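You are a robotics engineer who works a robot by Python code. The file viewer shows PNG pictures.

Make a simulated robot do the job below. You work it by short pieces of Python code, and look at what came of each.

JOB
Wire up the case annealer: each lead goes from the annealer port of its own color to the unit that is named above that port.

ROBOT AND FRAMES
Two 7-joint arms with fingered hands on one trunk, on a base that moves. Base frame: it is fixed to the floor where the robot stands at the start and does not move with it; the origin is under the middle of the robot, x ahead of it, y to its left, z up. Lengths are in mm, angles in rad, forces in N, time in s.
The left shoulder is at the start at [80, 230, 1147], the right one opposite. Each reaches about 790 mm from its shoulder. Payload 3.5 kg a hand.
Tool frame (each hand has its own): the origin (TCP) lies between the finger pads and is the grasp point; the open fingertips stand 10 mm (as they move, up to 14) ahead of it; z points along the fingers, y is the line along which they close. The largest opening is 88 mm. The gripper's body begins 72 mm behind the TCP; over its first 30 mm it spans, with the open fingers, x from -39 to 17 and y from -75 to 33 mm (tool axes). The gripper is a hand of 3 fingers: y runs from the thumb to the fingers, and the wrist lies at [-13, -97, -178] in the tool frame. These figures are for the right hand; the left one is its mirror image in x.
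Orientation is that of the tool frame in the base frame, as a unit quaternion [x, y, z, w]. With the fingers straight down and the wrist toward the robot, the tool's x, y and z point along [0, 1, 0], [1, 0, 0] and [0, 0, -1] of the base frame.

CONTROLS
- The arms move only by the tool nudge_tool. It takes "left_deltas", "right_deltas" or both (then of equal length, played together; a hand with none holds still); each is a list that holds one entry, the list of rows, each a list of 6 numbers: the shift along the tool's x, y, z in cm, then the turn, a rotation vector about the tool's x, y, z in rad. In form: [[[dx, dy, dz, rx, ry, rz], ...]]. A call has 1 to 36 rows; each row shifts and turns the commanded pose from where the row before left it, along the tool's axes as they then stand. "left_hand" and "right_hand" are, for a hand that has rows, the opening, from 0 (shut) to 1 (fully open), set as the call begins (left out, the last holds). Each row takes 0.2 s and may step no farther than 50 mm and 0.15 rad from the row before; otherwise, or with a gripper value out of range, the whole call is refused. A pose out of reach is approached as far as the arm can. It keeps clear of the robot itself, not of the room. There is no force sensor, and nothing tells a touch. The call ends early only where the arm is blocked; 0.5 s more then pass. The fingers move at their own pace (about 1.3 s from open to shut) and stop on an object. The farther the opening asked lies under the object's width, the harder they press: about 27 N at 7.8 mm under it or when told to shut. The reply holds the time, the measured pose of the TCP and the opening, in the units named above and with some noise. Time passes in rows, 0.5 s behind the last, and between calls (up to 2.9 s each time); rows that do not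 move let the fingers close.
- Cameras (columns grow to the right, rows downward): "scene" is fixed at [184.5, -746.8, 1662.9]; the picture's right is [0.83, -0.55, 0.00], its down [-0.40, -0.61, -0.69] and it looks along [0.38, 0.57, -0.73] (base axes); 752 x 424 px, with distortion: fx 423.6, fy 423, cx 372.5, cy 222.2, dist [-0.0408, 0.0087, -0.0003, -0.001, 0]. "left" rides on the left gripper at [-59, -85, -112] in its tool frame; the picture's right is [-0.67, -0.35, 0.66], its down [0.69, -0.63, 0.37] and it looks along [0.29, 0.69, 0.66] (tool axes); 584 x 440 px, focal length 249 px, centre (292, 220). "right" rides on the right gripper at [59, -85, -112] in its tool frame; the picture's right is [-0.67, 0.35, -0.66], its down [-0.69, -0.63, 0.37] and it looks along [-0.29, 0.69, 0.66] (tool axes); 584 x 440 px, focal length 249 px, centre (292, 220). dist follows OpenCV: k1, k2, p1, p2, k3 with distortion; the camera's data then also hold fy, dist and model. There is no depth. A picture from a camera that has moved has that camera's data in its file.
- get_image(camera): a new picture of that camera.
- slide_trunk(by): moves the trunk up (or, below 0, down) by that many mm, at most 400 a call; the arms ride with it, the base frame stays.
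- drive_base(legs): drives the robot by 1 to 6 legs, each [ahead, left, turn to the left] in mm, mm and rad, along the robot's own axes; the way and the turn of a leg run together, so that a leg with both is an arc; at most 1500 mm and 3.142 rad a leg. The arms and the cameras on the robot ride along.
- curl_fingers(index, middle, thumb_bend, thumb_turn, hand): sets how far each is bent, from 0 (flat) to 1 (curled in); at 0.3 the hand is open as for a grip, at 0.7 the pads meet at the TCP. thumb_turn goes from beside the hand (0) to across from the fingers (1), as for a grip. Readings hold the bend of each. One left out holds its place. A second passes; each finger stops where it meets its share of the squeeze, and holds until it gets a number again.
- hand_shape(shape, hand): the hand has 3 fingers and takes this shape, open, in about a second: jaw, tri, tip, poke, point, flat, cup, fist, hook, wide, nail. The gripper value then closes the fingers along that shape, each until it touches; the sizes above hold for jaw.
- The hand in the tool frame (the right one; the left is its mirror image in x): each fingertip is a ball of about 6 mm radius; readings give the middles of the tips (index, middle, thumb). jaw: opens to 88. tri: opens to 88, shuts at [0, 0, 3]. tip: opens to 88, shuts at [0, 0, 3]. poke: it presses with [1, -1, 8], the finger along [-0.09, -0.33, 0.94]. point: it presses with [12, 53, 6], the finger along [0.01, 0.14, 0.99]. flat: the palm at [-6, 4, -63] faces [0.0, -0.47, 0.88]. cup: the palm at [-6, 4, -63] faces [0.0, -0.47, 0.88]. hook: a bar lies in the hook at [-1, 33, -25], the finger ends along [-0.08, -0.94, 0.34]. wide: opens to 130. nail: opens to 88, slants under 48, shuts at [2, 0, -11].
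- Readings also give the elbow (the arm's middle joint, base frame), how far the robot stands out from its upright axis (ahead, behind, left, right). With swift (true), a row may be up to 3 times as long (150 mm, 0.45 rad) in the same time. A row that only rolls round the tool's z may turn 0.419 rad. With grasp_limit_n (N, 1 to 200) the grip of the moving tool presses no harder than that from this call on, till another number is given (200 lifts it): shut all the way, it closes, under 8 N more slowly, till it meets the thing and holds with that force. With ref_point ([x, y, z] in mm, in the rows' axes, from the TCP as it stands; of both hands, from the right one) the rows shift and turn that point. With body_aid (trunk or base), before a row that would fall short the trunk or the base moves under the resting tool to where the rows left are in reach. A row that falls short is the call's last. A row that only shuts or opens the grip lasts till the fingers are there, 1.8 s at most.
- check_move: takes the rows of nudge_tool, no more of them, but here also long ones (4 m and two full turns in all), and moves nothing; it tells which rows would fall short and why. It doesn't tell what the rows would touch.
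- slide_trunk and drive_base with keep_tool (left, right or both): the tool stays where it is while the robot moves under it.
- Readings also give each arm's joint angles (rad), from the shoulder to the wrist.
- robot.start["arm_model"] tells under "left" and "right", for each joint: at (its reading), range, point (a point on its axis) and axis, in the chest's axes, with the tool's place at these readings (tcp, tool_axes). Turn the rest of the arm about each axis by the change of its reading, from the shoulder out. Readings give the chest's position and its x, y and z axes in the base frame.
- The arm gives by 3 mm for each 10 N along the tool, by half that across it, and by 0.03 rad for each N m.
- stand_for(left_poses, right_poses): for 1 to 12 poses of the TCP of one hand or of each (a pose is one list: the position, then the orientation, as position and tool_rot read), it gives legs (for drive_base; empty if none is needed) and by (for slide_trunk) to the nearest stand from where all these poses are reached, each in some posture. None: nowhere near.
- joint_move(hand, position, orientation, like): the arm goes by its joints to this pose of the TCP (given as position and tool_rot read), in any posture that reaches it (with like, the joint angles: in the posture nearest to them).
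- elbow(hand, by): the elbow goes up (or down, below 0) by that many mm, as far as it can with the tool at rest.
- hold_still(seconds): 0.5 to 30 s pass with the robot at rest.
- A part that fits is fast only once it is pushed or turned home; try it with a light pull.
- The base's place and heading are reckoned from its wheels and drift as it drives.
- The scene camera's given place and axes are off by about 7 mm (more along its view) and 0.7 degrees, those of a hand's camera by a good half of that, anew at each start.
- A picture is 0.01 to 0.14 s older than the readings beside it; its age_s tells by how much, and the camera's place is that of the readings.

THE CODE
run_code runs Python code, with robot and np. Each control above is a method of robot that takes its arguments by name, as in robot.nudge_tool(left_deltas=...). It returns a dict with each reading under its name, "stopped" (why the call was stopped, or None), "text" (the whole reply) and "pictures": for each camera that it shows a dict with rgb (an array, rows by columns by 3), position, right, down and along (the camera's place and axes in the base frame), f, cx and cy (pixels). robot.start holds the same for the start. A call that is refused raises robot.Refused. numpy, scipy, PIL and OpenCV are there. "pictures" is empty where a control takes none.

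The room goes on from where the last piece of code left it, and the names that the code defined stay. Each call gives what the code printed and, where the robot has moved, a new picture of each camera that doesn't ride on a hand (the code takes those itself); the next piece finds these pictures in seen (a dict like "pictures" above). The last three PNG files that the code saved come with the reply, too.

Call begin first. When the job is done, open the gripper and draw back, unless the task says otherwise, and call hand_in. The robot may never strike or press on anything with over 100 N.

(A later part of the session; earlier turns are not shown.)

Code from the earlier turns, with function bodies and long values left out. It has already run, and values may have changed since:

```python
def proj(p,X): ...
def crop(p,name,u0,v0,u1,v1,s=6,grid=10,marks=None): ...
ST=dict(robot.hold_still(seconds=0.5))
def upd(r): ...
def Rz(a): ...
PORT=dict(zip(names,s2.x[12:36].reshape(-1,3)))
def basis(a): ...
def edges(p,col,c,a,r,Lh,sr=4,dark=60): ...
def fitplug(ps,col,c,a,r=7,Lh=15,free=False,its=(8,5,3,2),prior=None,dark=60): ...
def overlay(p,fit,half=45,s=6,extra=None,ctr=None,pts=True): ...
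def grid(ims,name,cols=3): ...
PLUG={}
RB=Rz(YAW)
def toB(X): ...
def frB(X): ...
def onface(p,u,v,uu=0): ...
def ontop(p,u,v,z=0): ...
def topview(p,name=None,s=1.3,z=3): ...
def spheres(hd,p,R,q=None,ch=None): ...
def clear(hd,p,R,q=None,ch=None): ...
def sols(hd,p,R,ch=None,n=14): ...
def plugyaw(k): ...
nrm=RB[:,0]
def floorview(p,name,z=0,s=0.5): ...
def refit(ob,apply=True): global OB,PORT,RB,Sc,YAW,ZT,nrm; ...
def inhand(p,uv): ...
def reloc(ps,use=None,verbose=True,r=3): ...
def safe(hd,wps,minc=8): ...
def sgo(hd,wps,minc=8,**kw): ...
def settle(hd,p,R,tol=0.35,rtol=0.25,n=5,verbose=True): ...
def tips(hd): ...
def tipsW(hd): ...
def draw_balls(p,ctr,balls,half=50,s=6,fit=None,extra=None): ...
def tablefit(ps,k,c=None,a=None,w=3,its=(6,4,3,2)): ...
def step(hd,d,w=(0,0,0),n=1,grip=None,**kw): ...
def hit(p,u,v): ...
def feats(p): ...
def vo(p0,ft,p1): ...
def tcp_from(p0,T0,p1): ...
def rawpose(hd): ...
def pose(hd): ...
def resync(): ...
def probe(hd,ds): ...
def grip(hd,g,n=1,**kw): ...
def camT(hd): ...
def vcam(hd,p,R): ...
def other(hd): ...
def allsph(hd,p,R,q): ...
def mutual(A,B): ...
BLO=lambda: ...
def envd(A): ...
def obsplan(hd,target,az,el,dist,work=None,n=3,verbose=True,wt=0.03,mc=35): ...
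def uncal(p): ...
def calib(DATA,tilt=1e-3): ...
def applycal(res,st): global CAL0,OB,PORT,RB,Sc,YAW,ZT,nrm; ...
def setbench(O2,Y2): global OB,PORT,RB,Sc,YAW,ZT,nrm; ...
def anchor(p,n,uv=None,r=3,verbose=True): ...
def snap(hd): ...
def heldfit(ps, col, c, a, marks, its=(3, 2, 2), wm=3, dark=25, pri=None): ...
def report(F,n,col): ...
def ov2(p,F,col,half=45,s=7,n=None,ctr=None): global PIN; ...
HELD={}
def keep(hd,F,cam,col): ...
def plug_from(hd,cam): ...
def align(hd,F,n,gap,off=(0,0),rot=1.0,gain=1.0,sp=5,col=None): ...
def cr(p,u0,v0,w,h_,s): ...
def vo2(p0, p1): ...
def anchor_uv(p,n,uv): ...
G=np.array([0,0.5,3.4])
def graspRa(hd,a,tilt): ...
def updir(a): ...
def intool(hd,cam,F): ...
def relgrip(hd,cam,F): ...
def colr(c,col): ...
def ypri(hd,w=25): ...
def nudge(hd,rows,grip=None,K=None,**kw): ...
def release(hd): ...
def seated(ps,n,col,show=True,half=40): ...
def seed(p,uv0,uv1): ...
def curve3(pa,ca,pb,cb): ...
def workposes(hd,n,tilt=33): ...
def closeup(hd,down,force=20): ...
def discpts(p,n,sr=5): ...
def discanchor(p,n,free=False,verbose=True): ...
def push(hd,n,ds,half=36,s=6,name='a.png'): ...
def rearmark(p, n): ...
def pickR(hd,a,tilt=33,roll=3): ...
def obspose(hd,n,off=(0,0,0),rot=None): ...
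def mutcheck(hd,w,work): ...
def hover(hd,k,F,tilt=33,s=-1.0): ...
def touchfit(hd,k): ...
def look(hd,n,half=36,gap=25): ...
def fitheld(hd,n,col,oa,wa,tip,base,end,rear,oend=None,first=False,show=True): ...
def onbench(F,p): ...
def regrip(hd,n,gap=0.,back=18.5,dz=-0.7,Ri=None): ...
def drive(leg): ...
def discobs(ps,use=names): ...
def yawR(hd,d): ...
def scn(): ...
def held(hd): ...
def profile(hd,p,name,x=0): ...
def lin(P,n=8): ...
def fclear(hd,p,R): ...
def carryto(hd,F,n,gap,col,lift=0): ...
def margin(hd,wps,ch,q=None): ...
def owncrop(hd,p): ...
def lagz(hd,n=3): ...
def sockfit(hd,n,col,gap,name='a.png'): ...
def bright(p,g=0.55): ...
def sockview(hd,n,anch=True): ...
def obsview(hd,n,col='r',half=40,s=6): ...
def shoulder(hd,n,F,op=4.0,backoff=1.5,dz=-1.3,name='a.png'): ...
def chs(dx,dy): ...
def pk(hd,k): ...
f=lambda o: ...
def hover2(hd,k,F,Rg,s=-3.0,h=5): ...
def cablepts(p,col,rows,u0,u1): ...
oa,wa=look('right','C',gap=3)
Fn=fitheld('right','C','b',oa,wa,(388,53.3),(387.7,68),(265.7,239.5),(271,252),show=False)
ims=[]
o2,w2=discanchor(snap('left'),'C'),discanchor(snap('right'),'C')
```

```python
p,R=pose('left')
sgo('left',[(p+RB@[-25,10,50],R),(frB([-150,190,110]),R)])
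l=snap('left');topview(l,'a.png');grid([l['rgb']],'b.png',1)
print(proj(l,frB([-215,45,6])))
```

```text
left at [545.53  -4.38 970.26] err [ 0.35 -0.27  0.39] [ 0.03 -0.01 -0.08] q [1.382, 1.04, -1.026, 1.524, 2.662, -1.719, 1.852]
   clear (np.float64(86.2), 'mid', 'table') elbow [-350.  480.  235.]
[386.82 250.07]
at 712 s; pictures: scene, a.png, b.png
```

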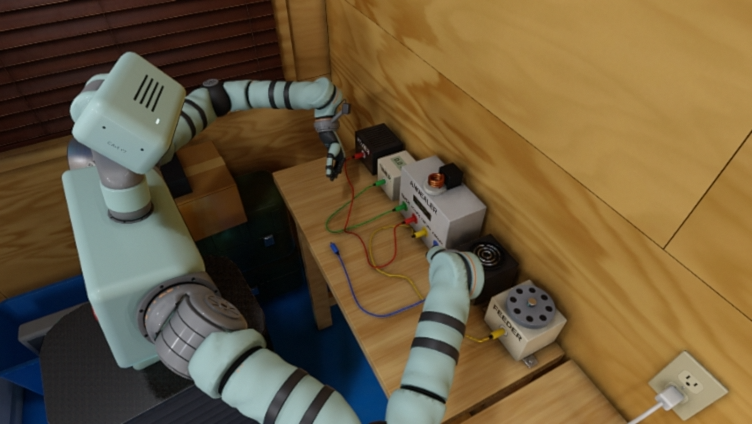

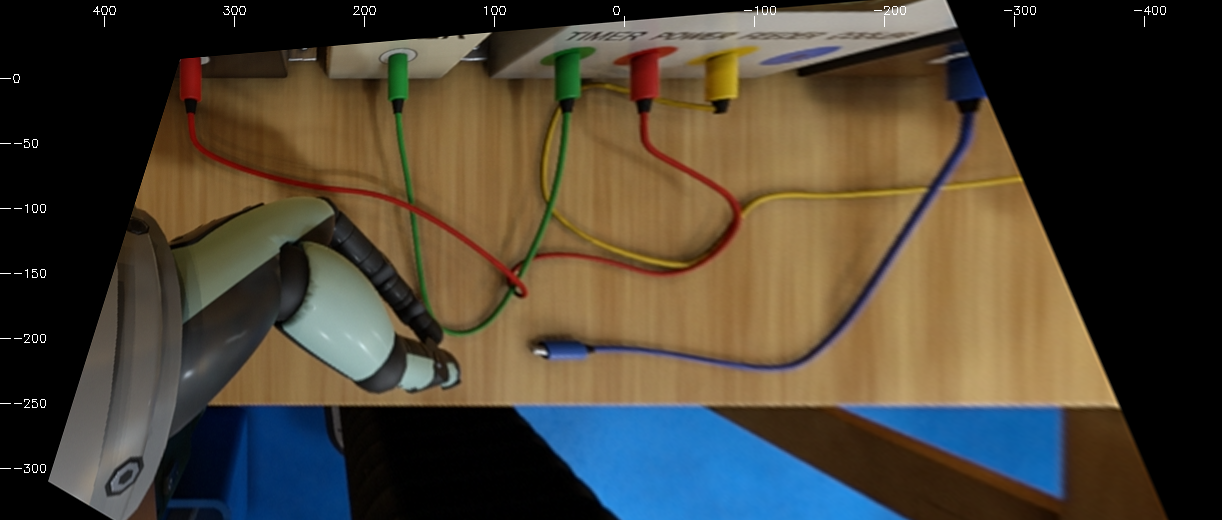

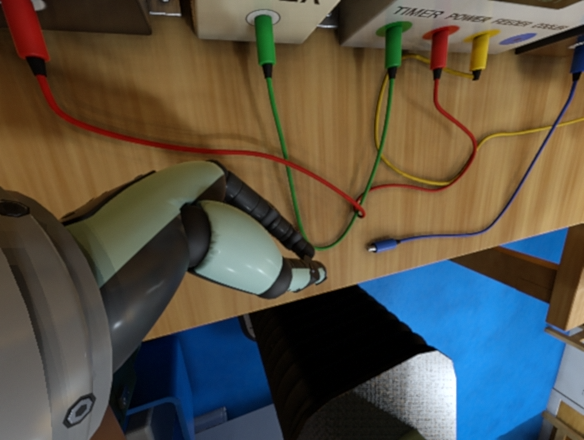

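```python
l2=discanchor(l,'g')
c0,a0=seed(l2,(394,243),(374,247));F=tablefit([l2],'b1',c0,a0);print(toB(F['c']),F['a']@RB,F['n'],F['res']);PLUG['b1'].update(F)
Rg=pickR('right',F['a'],36);tp=F['c']-Rg@G
wps=[(frB([-130,-150,120]),yawR('right',10)),(frB([-180,-30,110]),yawR('right',55)),(tp+[0,0,40],Rg)]
print(mutcheck('left',pose('left'),wps+[(tp,Rg)]))
sgo('right',wps,grip=24/88)
r=snap('right');F=onbench(tablefit([r],'b1'),r);print(toB(F['c']),F['a']@RB,F['n'],F['res'])
F2=hover2('right','b1',F,pickR('right',F['a'],36),s=-3.5);print(toB(tipsW('right')))
l=snap('left');grid([draw_balls(l,F2['c'],tipsW('right')[[0,2]],35,10,F2)],'b.png',1);grid([l['rgb'],snap('right')['rgb']],'c.png',2)
```

```text
disc left g 62 res 0.1 shift [-0.38 -0.14 -0.05] hole px [393.05  28.92] r 13.78
[-207.92   45.72    6.18] [0. 1. 0.] [53] 0.4220468626434126
[np.float64(296.0), np.float64(194.0), np.float64(139.0), np.float64(151.0)]
right at [ 474.02 -144.94  910.06] err [-1.92  1.59 -0.51] [-0.11 -0.24 -0.03] q [1.148, 0.705, -0.785, 1.684, 2.669, -1.894, -1.468]
   clear (np.float64(51.8), 'wrist', 'A') elbow [-242. -298.  136.]
[-206.87   51.27    6.2 ] [-0.02  1.    0.  ] [61] 0.08277631752716985
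right at [ 473.88 -141.5   874.54] err [-0.35  0.08  0.02] [0.11 0.05 0.08] q [1.103, 0.658, -0.81, 1.642, 2.602, -1.904, -1.529]
   clear (np.float64(27.3), 'idx', 'table') elbow [-250. -291.  116.]
[-209.5    50.99    6.21] [-0.02  1.    0.  ] [43] 0.09
plug in tool [-0.21  2.39  9.43] [-0.81  0.    0.58] | pinch rel plug: along -3.8 side -3.4 above 4.9 each [4.6 5.2]
[[-222.81   47.77   11.8 ]
 [-199.47   29.34   48.94]
 [-187.01   47.58   10.62]]
at 718 s; pictures: scene, a.png, b.png, c.png
```

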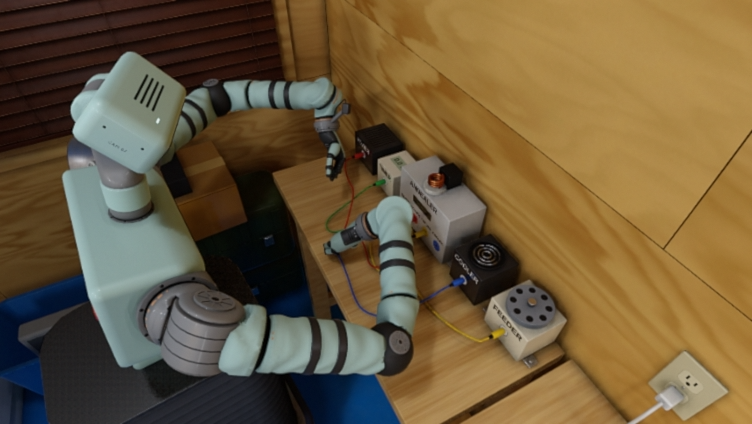

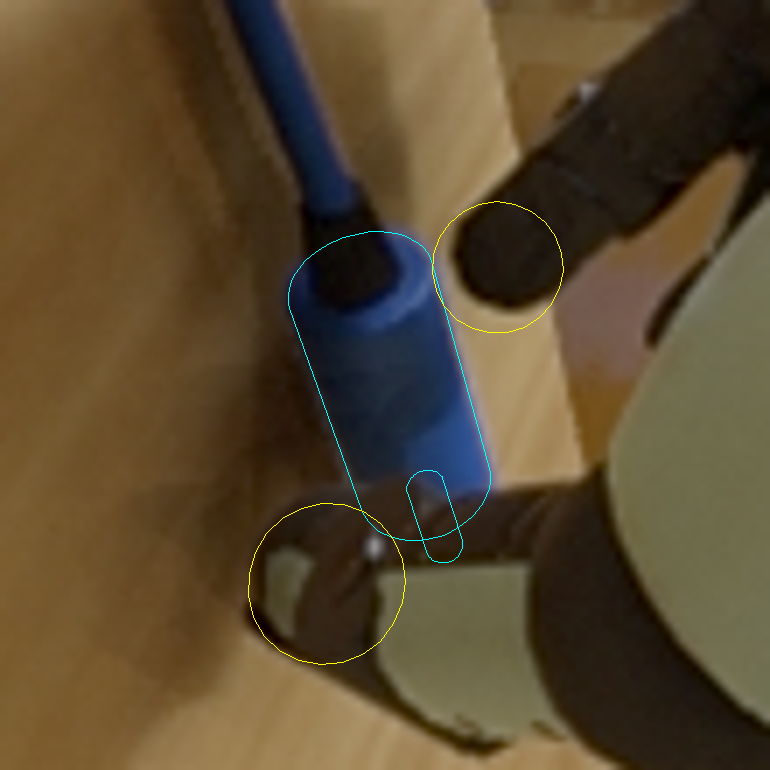

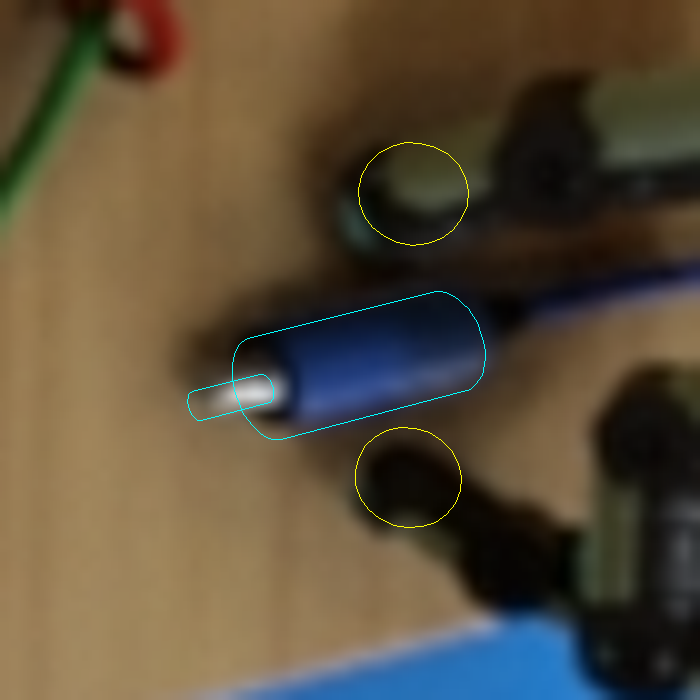

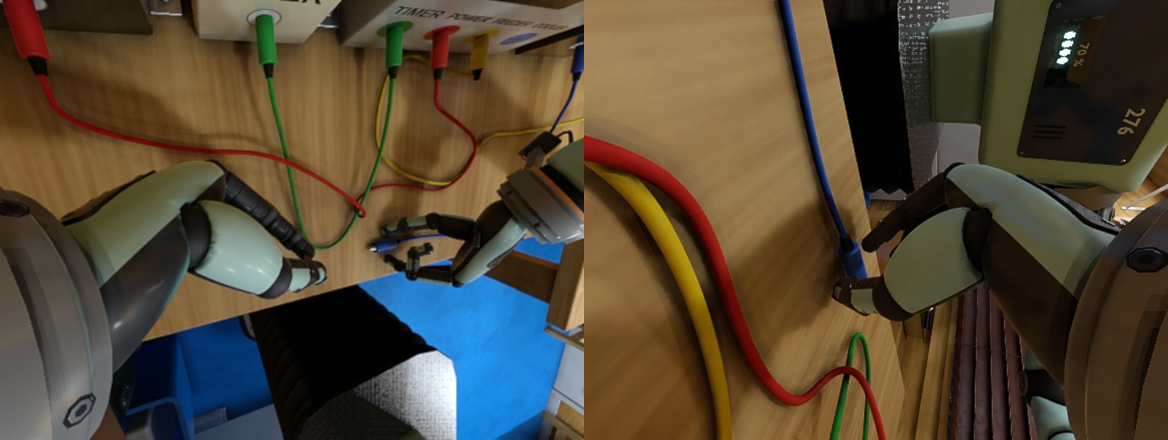

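```python
r=snap('right')
ra=[(374,188),(385,185.5),(400,186),(420,189),(440,188),(455,181),(466,170)];rb=[(235,388),(212,401),(190,394),(160,348),(140,305),(127,260),(113,220),(90,185),(60,162),(20,150)]
print(toB(curve3(l,ra,r,rb)).round(1))
ya=[(385,162),(400,173),(420,181),(440,183)];yb=[(142,438),(138,400),(130,360),(110,295),(92,250),(70,210),(40,180),(10,165)]
print(toB(curve3(l,ya,r,yb)).round(1))
side=np.cross([0,0,1],F2['a'])
step('right',-3.5*F2['a']+1.5*side,n=2,K=0)
c=closeup('right',6.2,force=7)
l=snap('left');q=proj(l,pose('right')[0]).astype(int);crop(l,'b.png',q[0]-35,q[1]-35,q[0]+35,q[1]+35,11,5);crop(bright(c,.8),'c.png',235,220,325,330,9,5)
```

```text
[[-138.    62.8    2.1]
 [-136.1   51.3    6.2]
 [-136.4   41.5   18.5]
 [-148.6   -8.3   -2.3]
 [-152.2  -44.6   -5.4]
 [-138.6  -31.8   24.4]
 [-124.2  -20.2   44.6]]
[[-114.9   44.3   -3.6]
 [-125.1   26.3    0.8]
 [-137.9   -4.4    0.6]
 [-142.9  -31.2    5.4]]
lag z -1.6654538513411126
width 8.4 tips [[1.1, 10.3, 3.0], [-7.8, -2.7, -43.4], [-1.6, -9.9, 3.3]]
8.3 [ 1.1 10.3  3.  -1.6 -9.9  3.3]
7.0 [ -0.2  10.8   4.6  -1.2 -11.2   2.8]
at 723 s; pictures: scene, a.png, b.png, c.png
```

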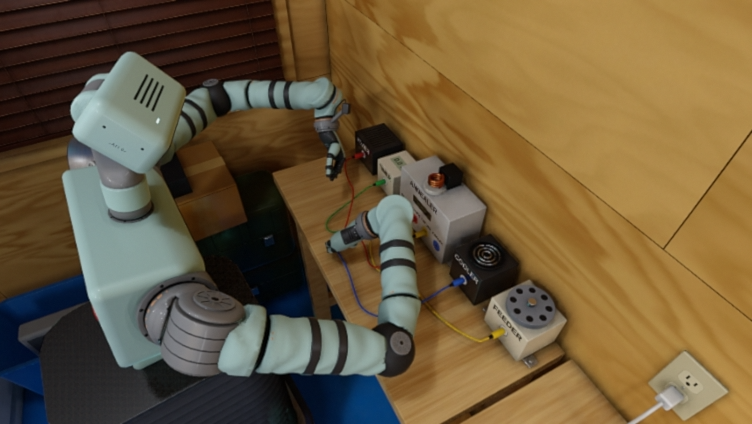

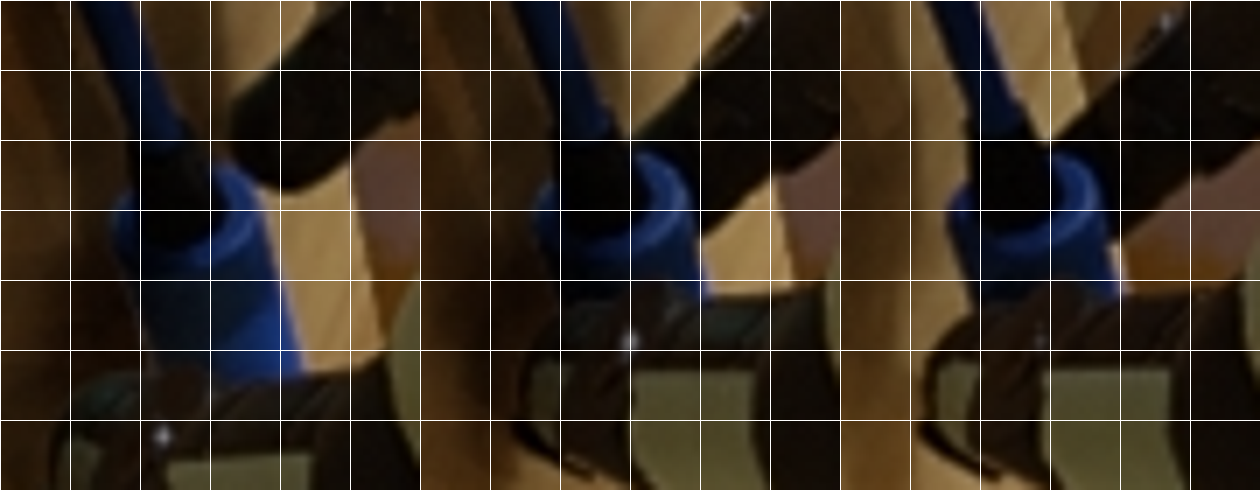

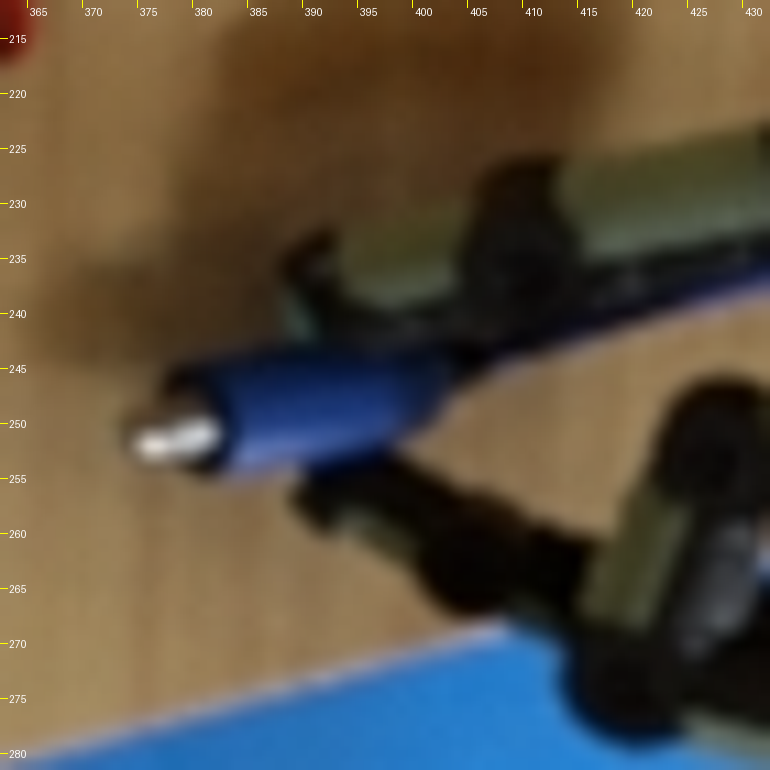

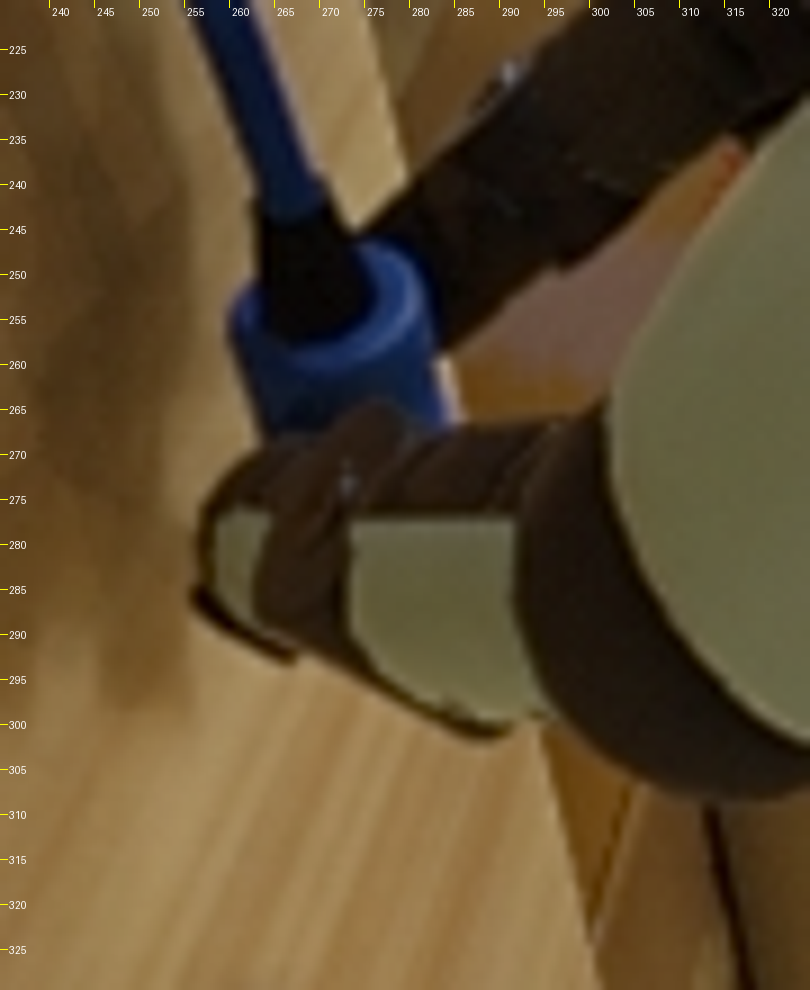

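```python
p,R=pose('right');HELD.pop('right',None)
Ri=pickR('right',nrm,35);pre=PORT['b']-41*nrm-Ri@G
ims=[owncrop('right',bright(c,.8))]
sgo('right',[(p+RB@[3,0,30],R),(frB([-175,-15,70]),pickR('right',Rz(55)@nrm,35)),(frB([-120,-65,68]),pickR('right',Rz(15)@nrm,35)),(pre-20*nrm+[0,0,8],Ri),(pre,Ri)],step=15,rstep=.08)
ims.append(owncrop('right',bright(snap('right'),.8)));print(held('right'),ST['right_grip_width'])
w=obspose('left','b',(0,8,10));print(mutcheck('left',w,workposes('right','b')))
sgo('left',[(w[0]+RB@[-10,30,25],w[1]),w],step=30)
oa,wa=look('right','b',gap=12)
ims.append(owncrop('right',bright(wa,.8)));grid(ims,'c.png',3)
```

```text
right at [ 620.57 -280.17  902.08] err [ 1.   -0.7   1.32] [-0.07  0.1   0.13] q [0.836, 1.011, -0.553, 1.955, 1.449, -1.07, -0.452]
   clear (np.float64(44.9), 'mid', 'A') elbow [-310. -402.  130.]
True 8.9
[np.float64(61.0), np.float64(38.0)]
left at [ 550.56 -194.51  928.32] err [ 0.84 -0.31 -0.26] [-0.08 -0.02  0.06] q [1.499, 0.548, -1.133, 1.292, 2.391, -1.487, 1.953]
   clear (np.float64(35.5), 'w2', 'A') elbow [-277.  349.  205.]
8.9 [ -0.2  10.8   4.6  -2.4 -11.2   2.6]
disc left b 90 res 0.08 shift [-0.68 -0.13 -0.15] hole px [389.95  42.93] r 13.78
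disc right b 50 res 0.07 shift [-0.6   1.29  0.37] hole px [287.66 305.22] r 13.78
at 732 s; pictures: scene, a.png, b.png, c.png
```

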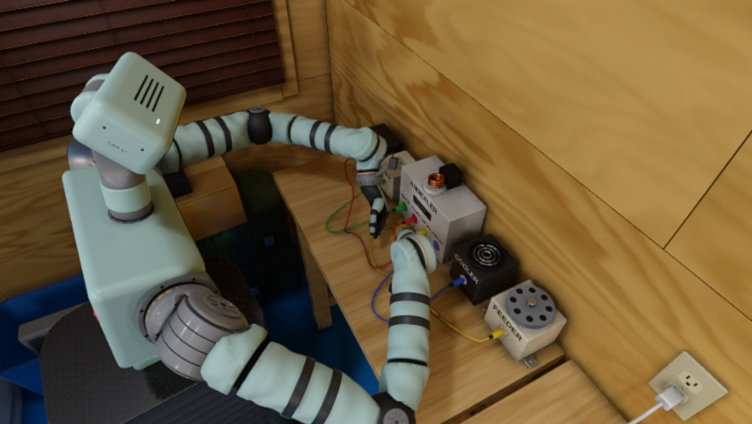

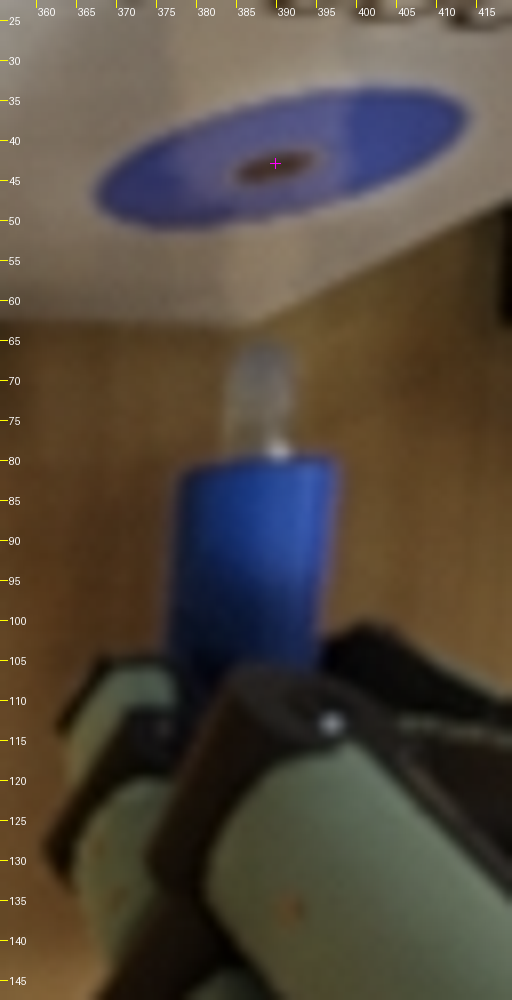

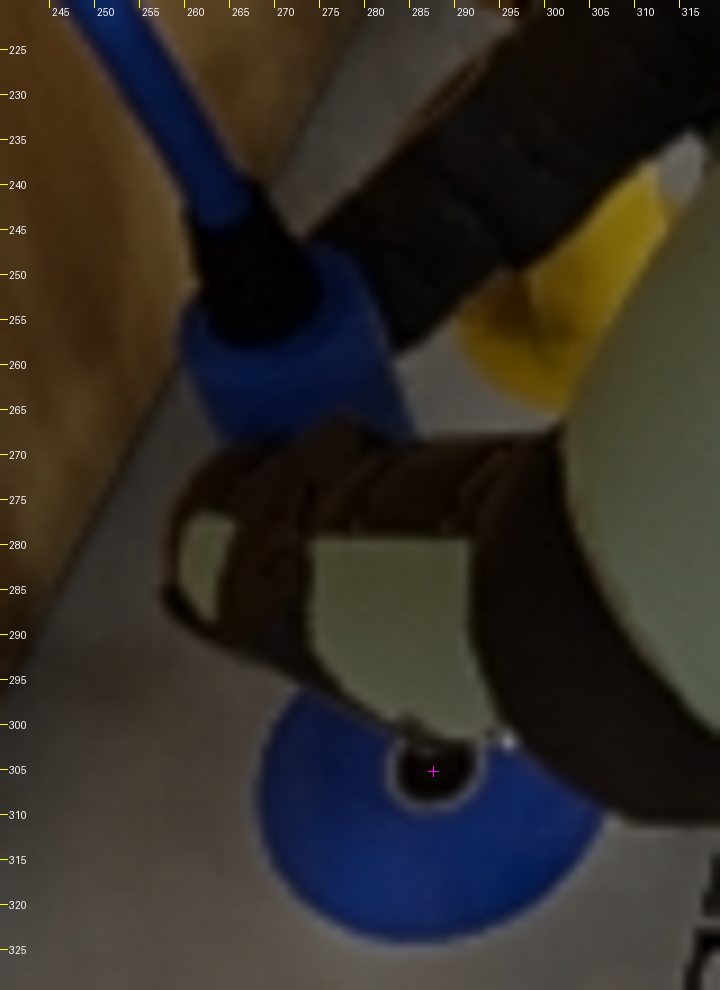

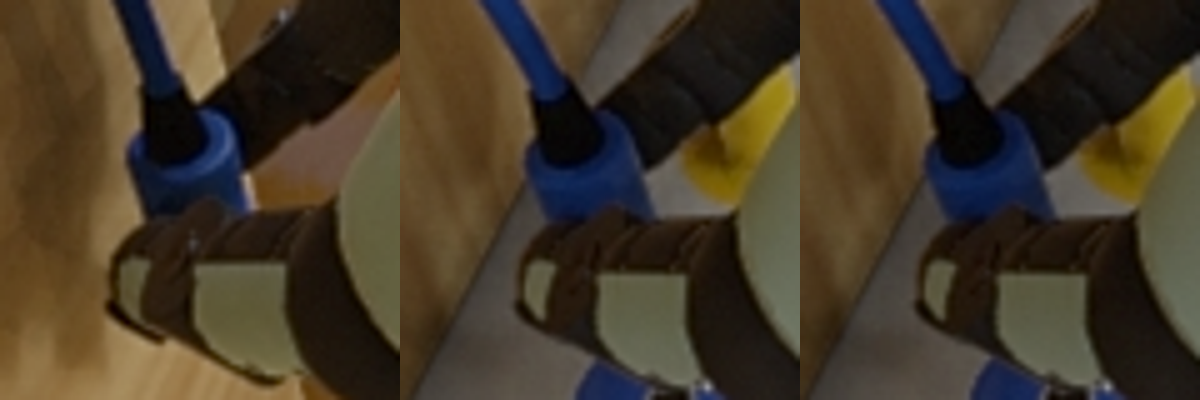

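```python
Fn=fitheld('right','b','b',oa,wa,(388.8,65),(387.6,80.3),(264,241.7),(269.7,254.2),first=True)
align('right',Fn,'b',2.8,rot=.8)
oa,wa=look('right','b',gap=3)
```

```text
marks only [-35.21 -73.11  38.18] [ 0.99 -0.05  0.12] | fit [-35.56 -74.01  38.54] [ 0.99 -0.05  0.1 ] [65, 29] 0.11 mark res [ 1.3  0.1  0.4  1.2  1.2  1.5 -0.   0.3]
tip rel hole [-12.79  -0.05   0.74] yaw -2.6 pitch 5.5
plug in tool [-5.25 -0.32  6.15] [-0.87 -0.04  0.49]
plug in tool [-5.25 -0.32  6.15] [-0.87 -0.04  0.49] | pinch rel plug: along -4.7 side -0.1 above 0.3 each [-1.1  1.7]
move [10.16 -1.09  1.66] turn [-0.    4.41  2.1 ]
8.9 [ -0.2  10.8   4.6  -2.4 -11.2   2.6]
disc left b 39 res 0.1 shift [-0.67 -0.   -0.26] hole px [390.01  42.88] r 13.78
disc right b 40 res 0.07 shift [-0.6   0.85 -0.03] hole px [285.05 297.55] r 13.78
tip rel hole [-3.18  0.09  1.02] yaw -0.3 pitch 1.0
predicted in observer: tip [390.8   47.96] base [389.98  64.78] end [387.17 122.82] | own: end [265.24 243.19] rear [269.67 254.5 ]
at 733 s; pictures: scene, c.png, a.png, b.png
```

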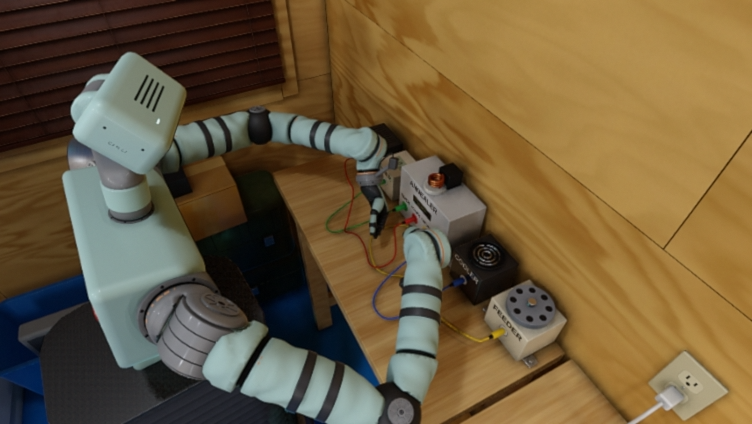

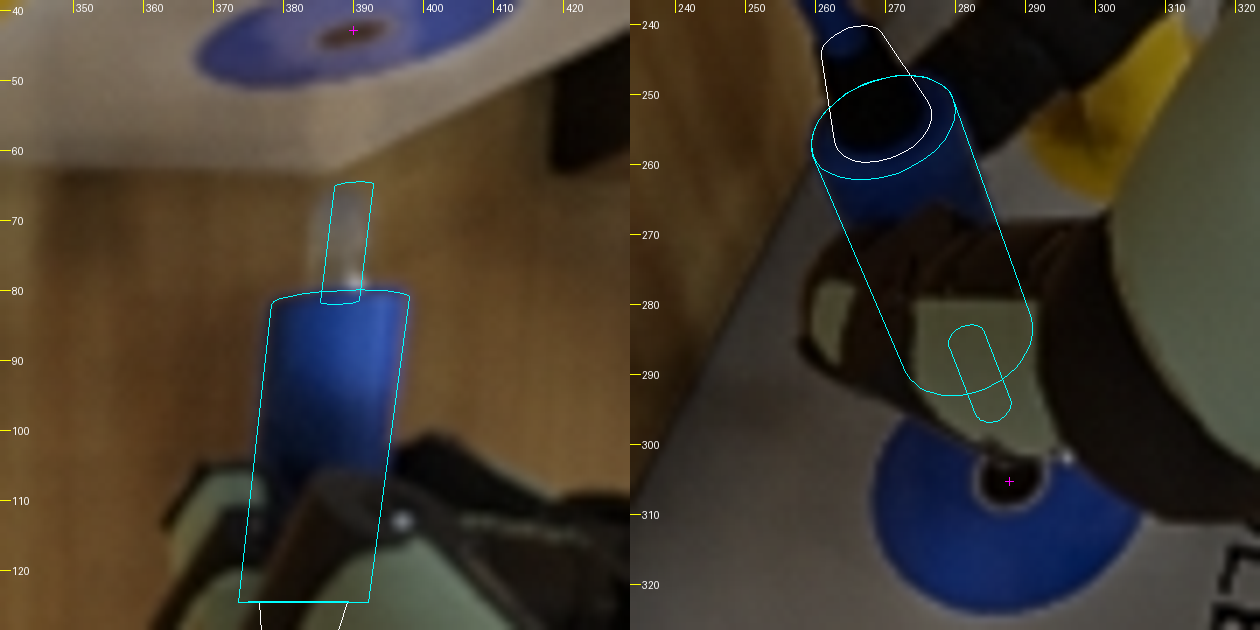

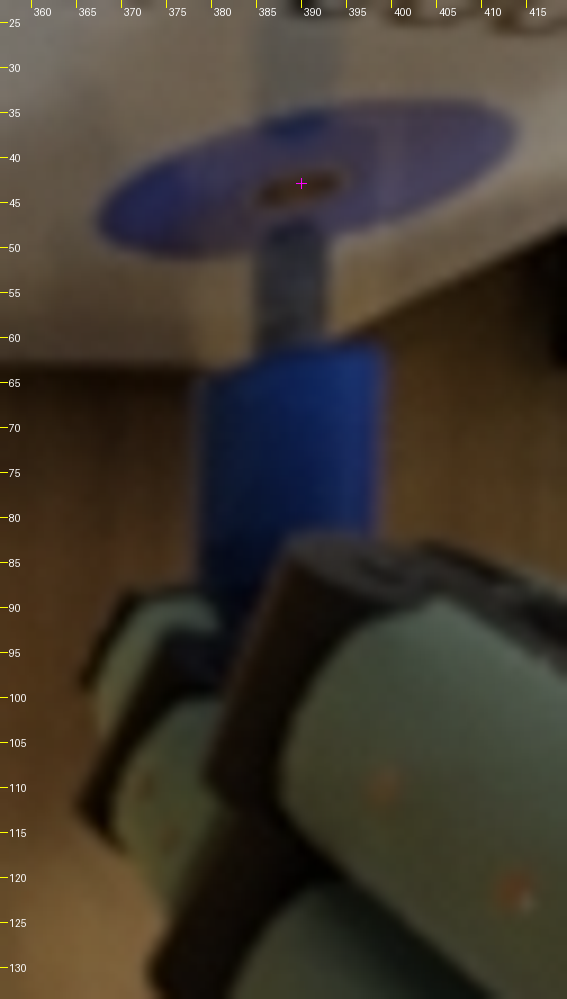

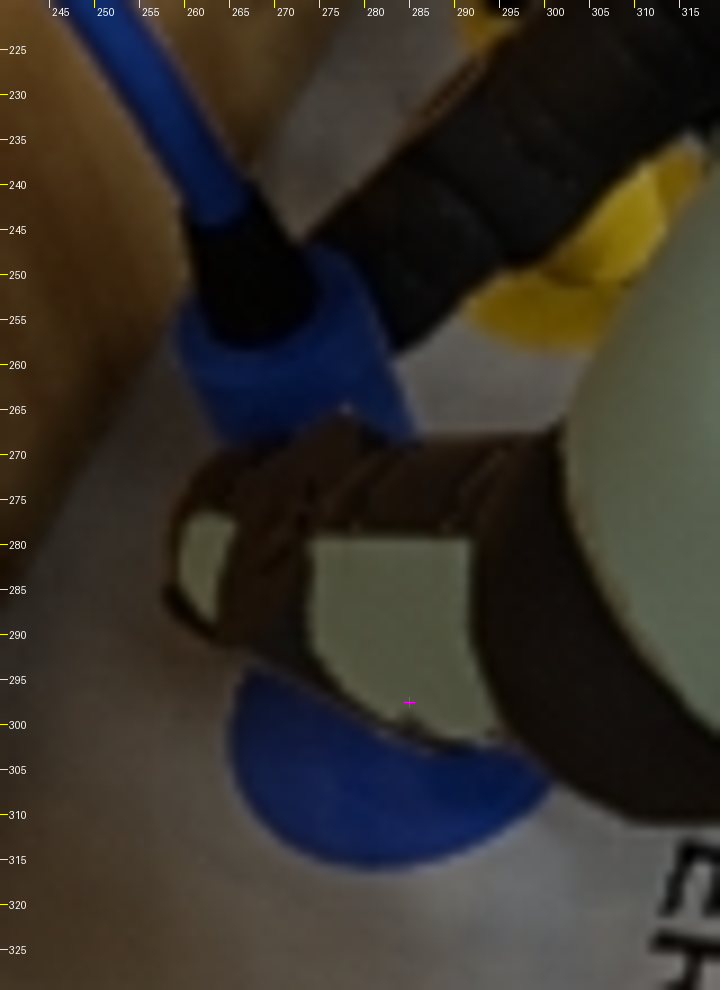

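```python
Fn=fitheld('right','b','b',oa,wa,(389.5,47),(388.8,62),(263.6,241.7),(269.5,254.2),show=False)
align('right',Fn,'b',1.5,rot=.5,gain=.8)
a,b=push('right','b',[0,2.5,2,2,1.5],half=30,s=5)
```

```text
marks only [-24.9  -73.5   39.47] [ 1.   -0.04  0.05] | fit [-25.47 -74.4   40.31] [1.   0.01 0.02] [65, 31] 0.18 mark res [ 0.1 -0.   0.2  1.8  1.5  2.2  0.1  0.8]
tip rel hole [-2.58  0.83  0.73] yaw 0.6 pitch 1.1
plug in tool [-5.62  0.02  6.74] [-0.87 -0.02  0.49]
plug in tool [-5.62  0.02  6.74] [-0.87 -0.02  0.49] | pinch rel plug: along -5.3 side -0.3 above 0.6 each [-0.8  2. ]
move [ 1.09 -0.51 -0.3 ] turn [-0.    0.54 -0.28]
cmd 0 read [0. 0. 0.] lag [-0.57  0.14  0.55] w 8.9
cmd 2.5 read [0.88 0.2  1.1 ] lag [ 1.05 -0.06 -0.55] w 9.0
cmd 4.5 read [2.76 0.52 1.  ] lag [ 1.17 -0.38 -0.45] w 8.7
cmd 6.5 read [ 5.2 -0.6  1. ] lag [ 0.72  0.75 -0.45] w 9.6
cmd 8.0 read [ 5.56 -0.16  1.  ] lag [ 1.87  0.3  -0.45] w 9.1
at 737 s; pictures: scene, a.png
```

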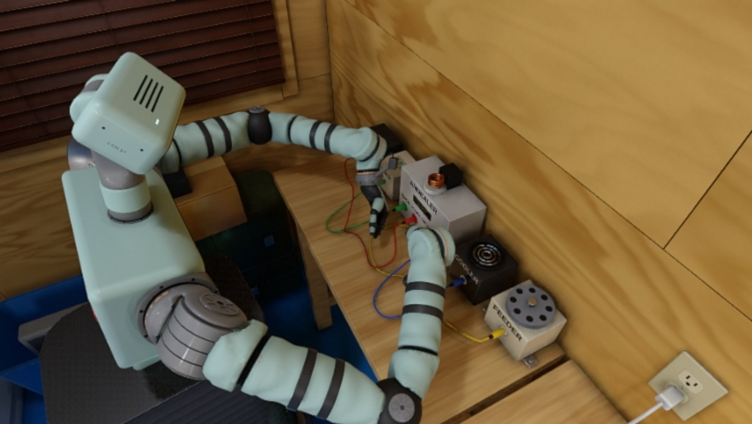

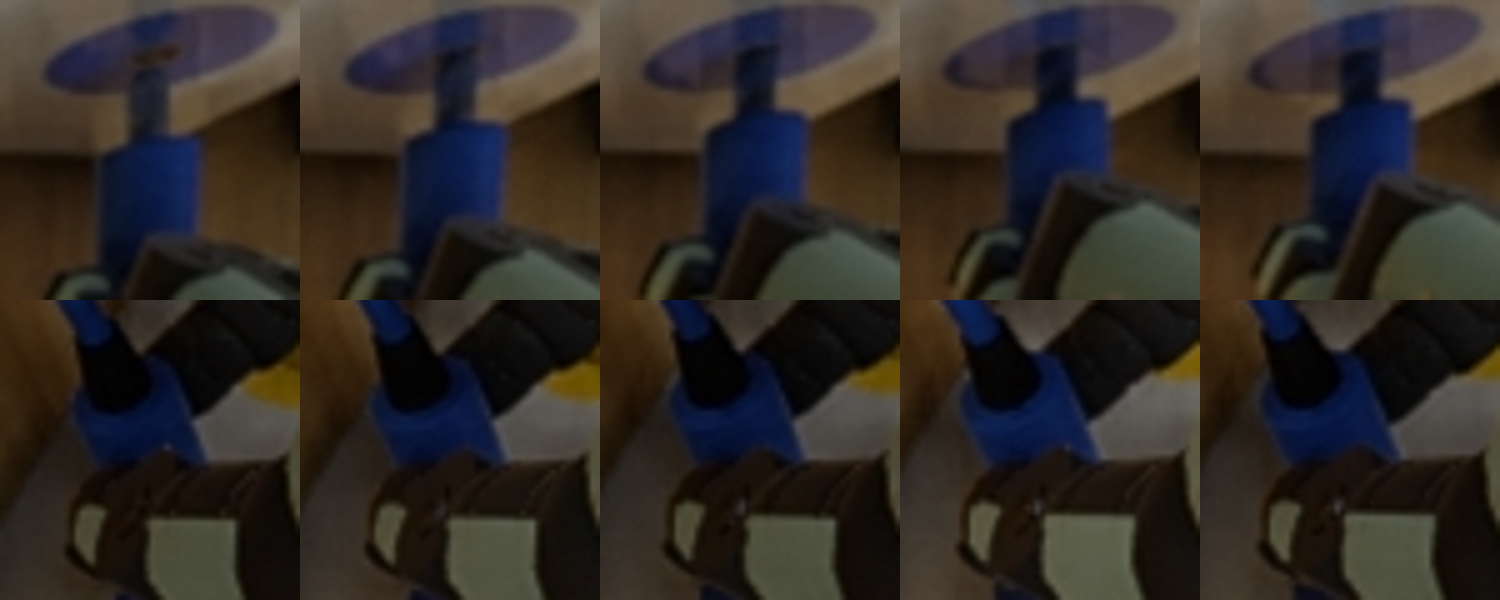

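```python
ims=[]
step('right',RB@[1.5,0,-0.4],n=2,K=0);ims.append(obsview('right','b','b',half=36,s=5))
grip('right',0.0,grasp_limit_n=18);upd(robot.hold_still(seconds=0.5));print(ST['right_grip_width'],clear('right',*pose('right')))
for d in([2,0,-0.3],[2,0,-0.3],[2,0,0]):
    step('right',RB@d,n=2,K=0);ims.append(obsview('right','b','b',half=36,s=5))
grid([i[0] for i in ims]+[i[1] for i in ims],'a.png',4)
```

```text
rearmark 25.75 w 9.1 lag [ 2.96 -0.45 -1.05]
width 9.0 tips [[1.2, 7.6, 3.2], [-7.0, -2.7, -48.9], [-1.6, -9.7, 2.0]]
8.5 (np.float64(21.2), 'mid', 'A')
rearmark 24.25 w 8.5 lag [ 1.38  0.04 -1.15]
rearmark 24.4 w 8.6 lag [ 3.01 -1.11 -2.25]
rearmark 23.85 w 8.6 lag [ 4.26 -1.6  -1.65]
at 740 s; pictures: scene, a.png
```

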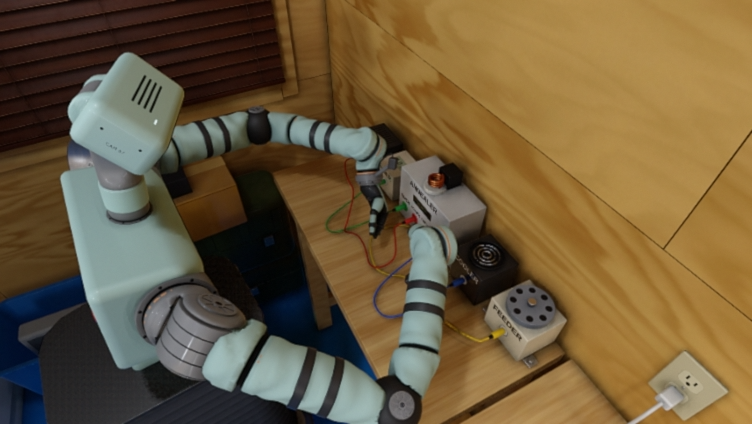

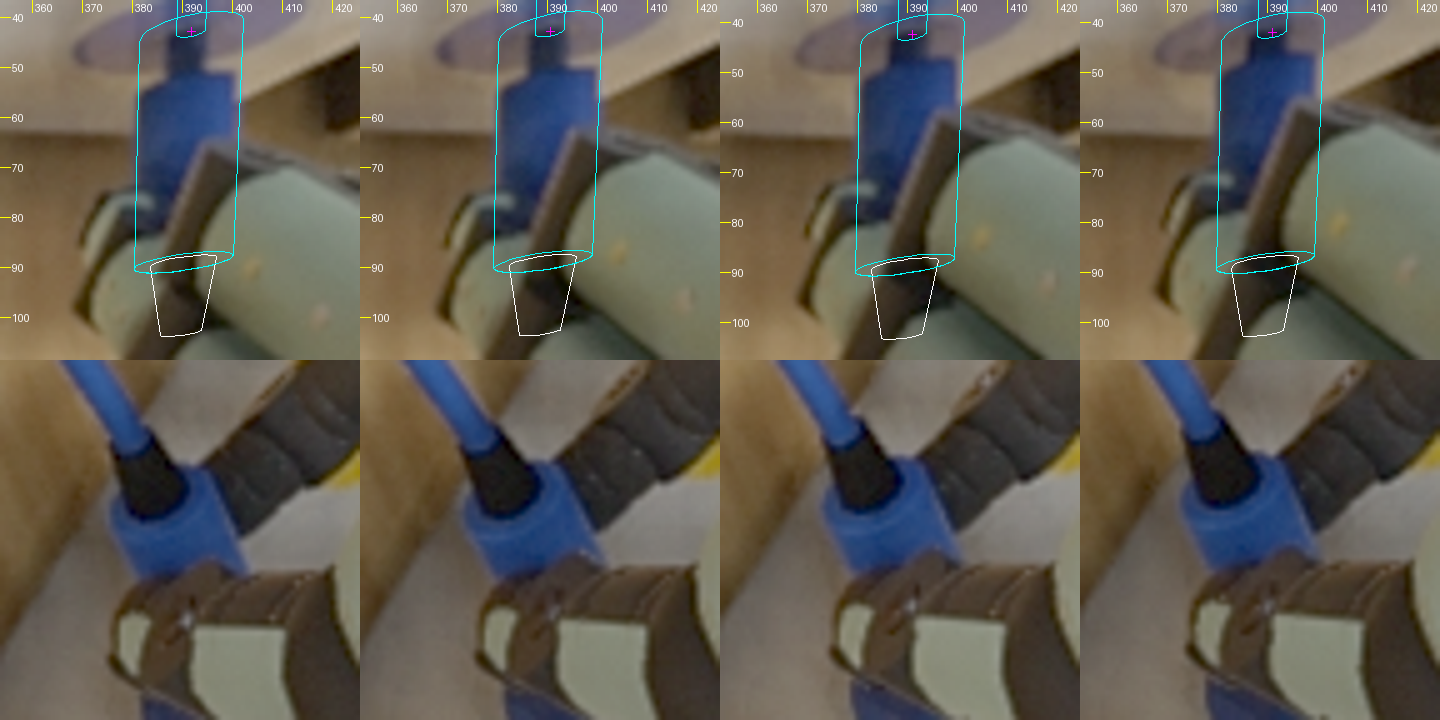

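```python
ims=[]
for d in([0.5,-0.9,0.3],[1.5,0,0],[1.5,0,0]):
    step('right',RB@d,n=2,K=0);ims.append(obsview('right','b','b',half=36,s=6))
grid([i[0] for i in ims]+[i[1] for i in ims],'a.png',3)
```

```text
rearmark 23.55 w 8.7 lag [ 4.56 -2.52 -1.35]
rearmark 21.9 w 8.6 lag [ 2.19 -1.26 -2.35]
rearmark 22.05 w 8.7 lag [ 3.41 -1.49 -2.05]
at 742 s; pictures: scene, a.png
```

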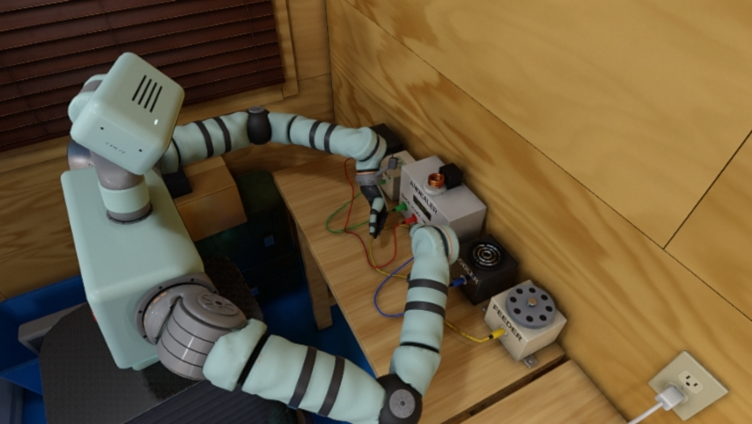

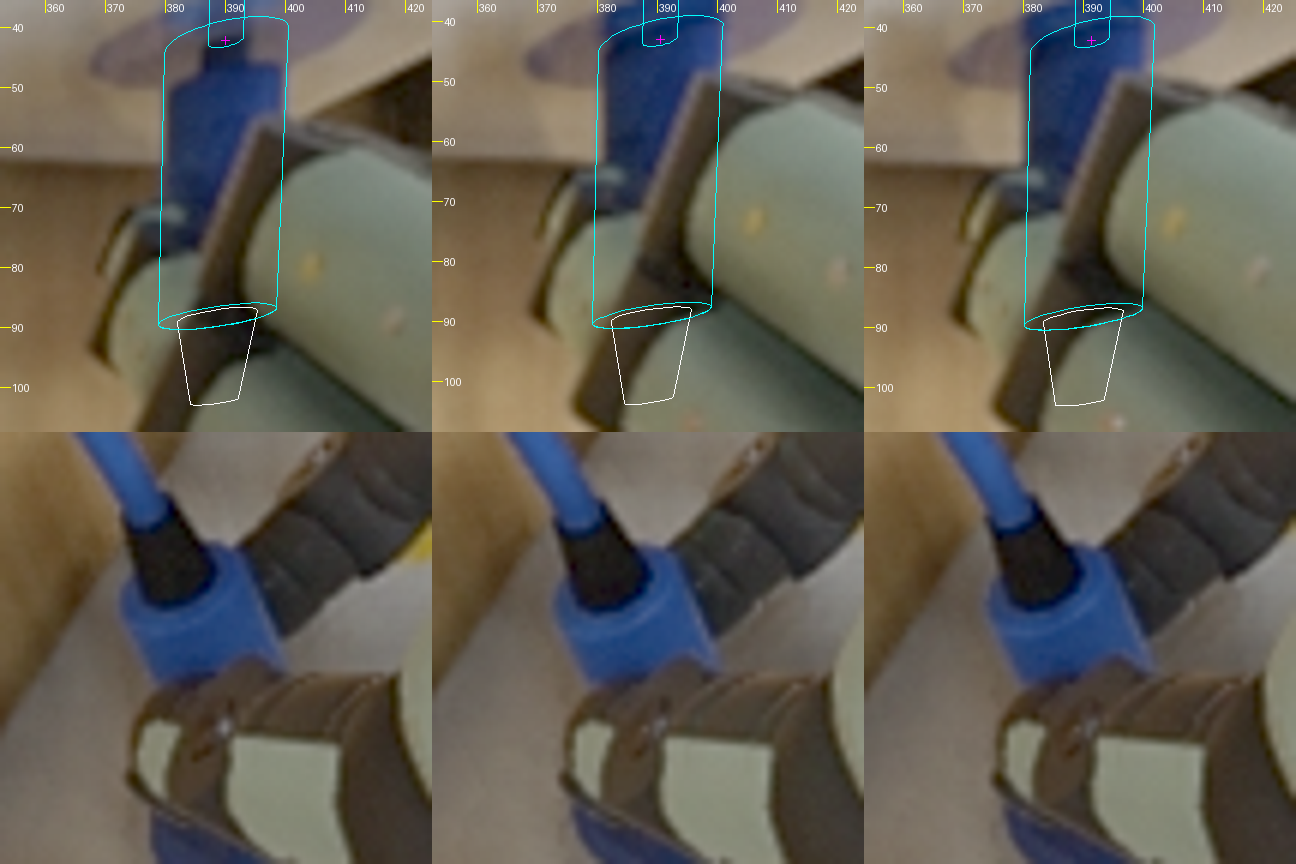

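```python
step('right',nrm*1.5,n=1,K=0);i=obsview('right','b','b')
step('right',RB@[-3,0.4,0.3],n=2,K=0);release('right')
o2,w2=discanchor(snap('left'),'b'),discanchor(snap('right'),'b');print(rearmark(o2,'b'))
grid(seated([o2,w2],'b','b'),'a.png',2);F,i=sockfit('right','b','b',0.3)
grid([o2['rgb'],w2['rgb']],'c.png',2);crop(o2,'b.png',170,10,440,150,5,10)
```

```text
rearmark 21.25 w 8.7 lag [ 4.87 -2.   -0.55]
width 29.7 tips [[-0.1, 20.8, 3.2], [-7.4, -3.5, -40.3], [-0.2, -21.6, 2.8]]
disc left b 78 res 0.12 shift [ 0.64 -0.17  0.39] hole px [390.75  43.44] r 13.78
disc right b 74 res 0.14 shift [-2.02  1.32 -1.42] hole px [231.36 300.64] r 13.78
27.450000000000106
gap 0.35546484010792734 off [-0.05 -0.13] [1.   0.   0.01] [93, 49]
gap -2.47 yaw 0.3 pitch 0.5 [102, 40] 0.13 w 29.7 lag [ 0.07 -0.08 -0.04]
at 747 s; pictures: scene, a.png, c.png, b.png
```

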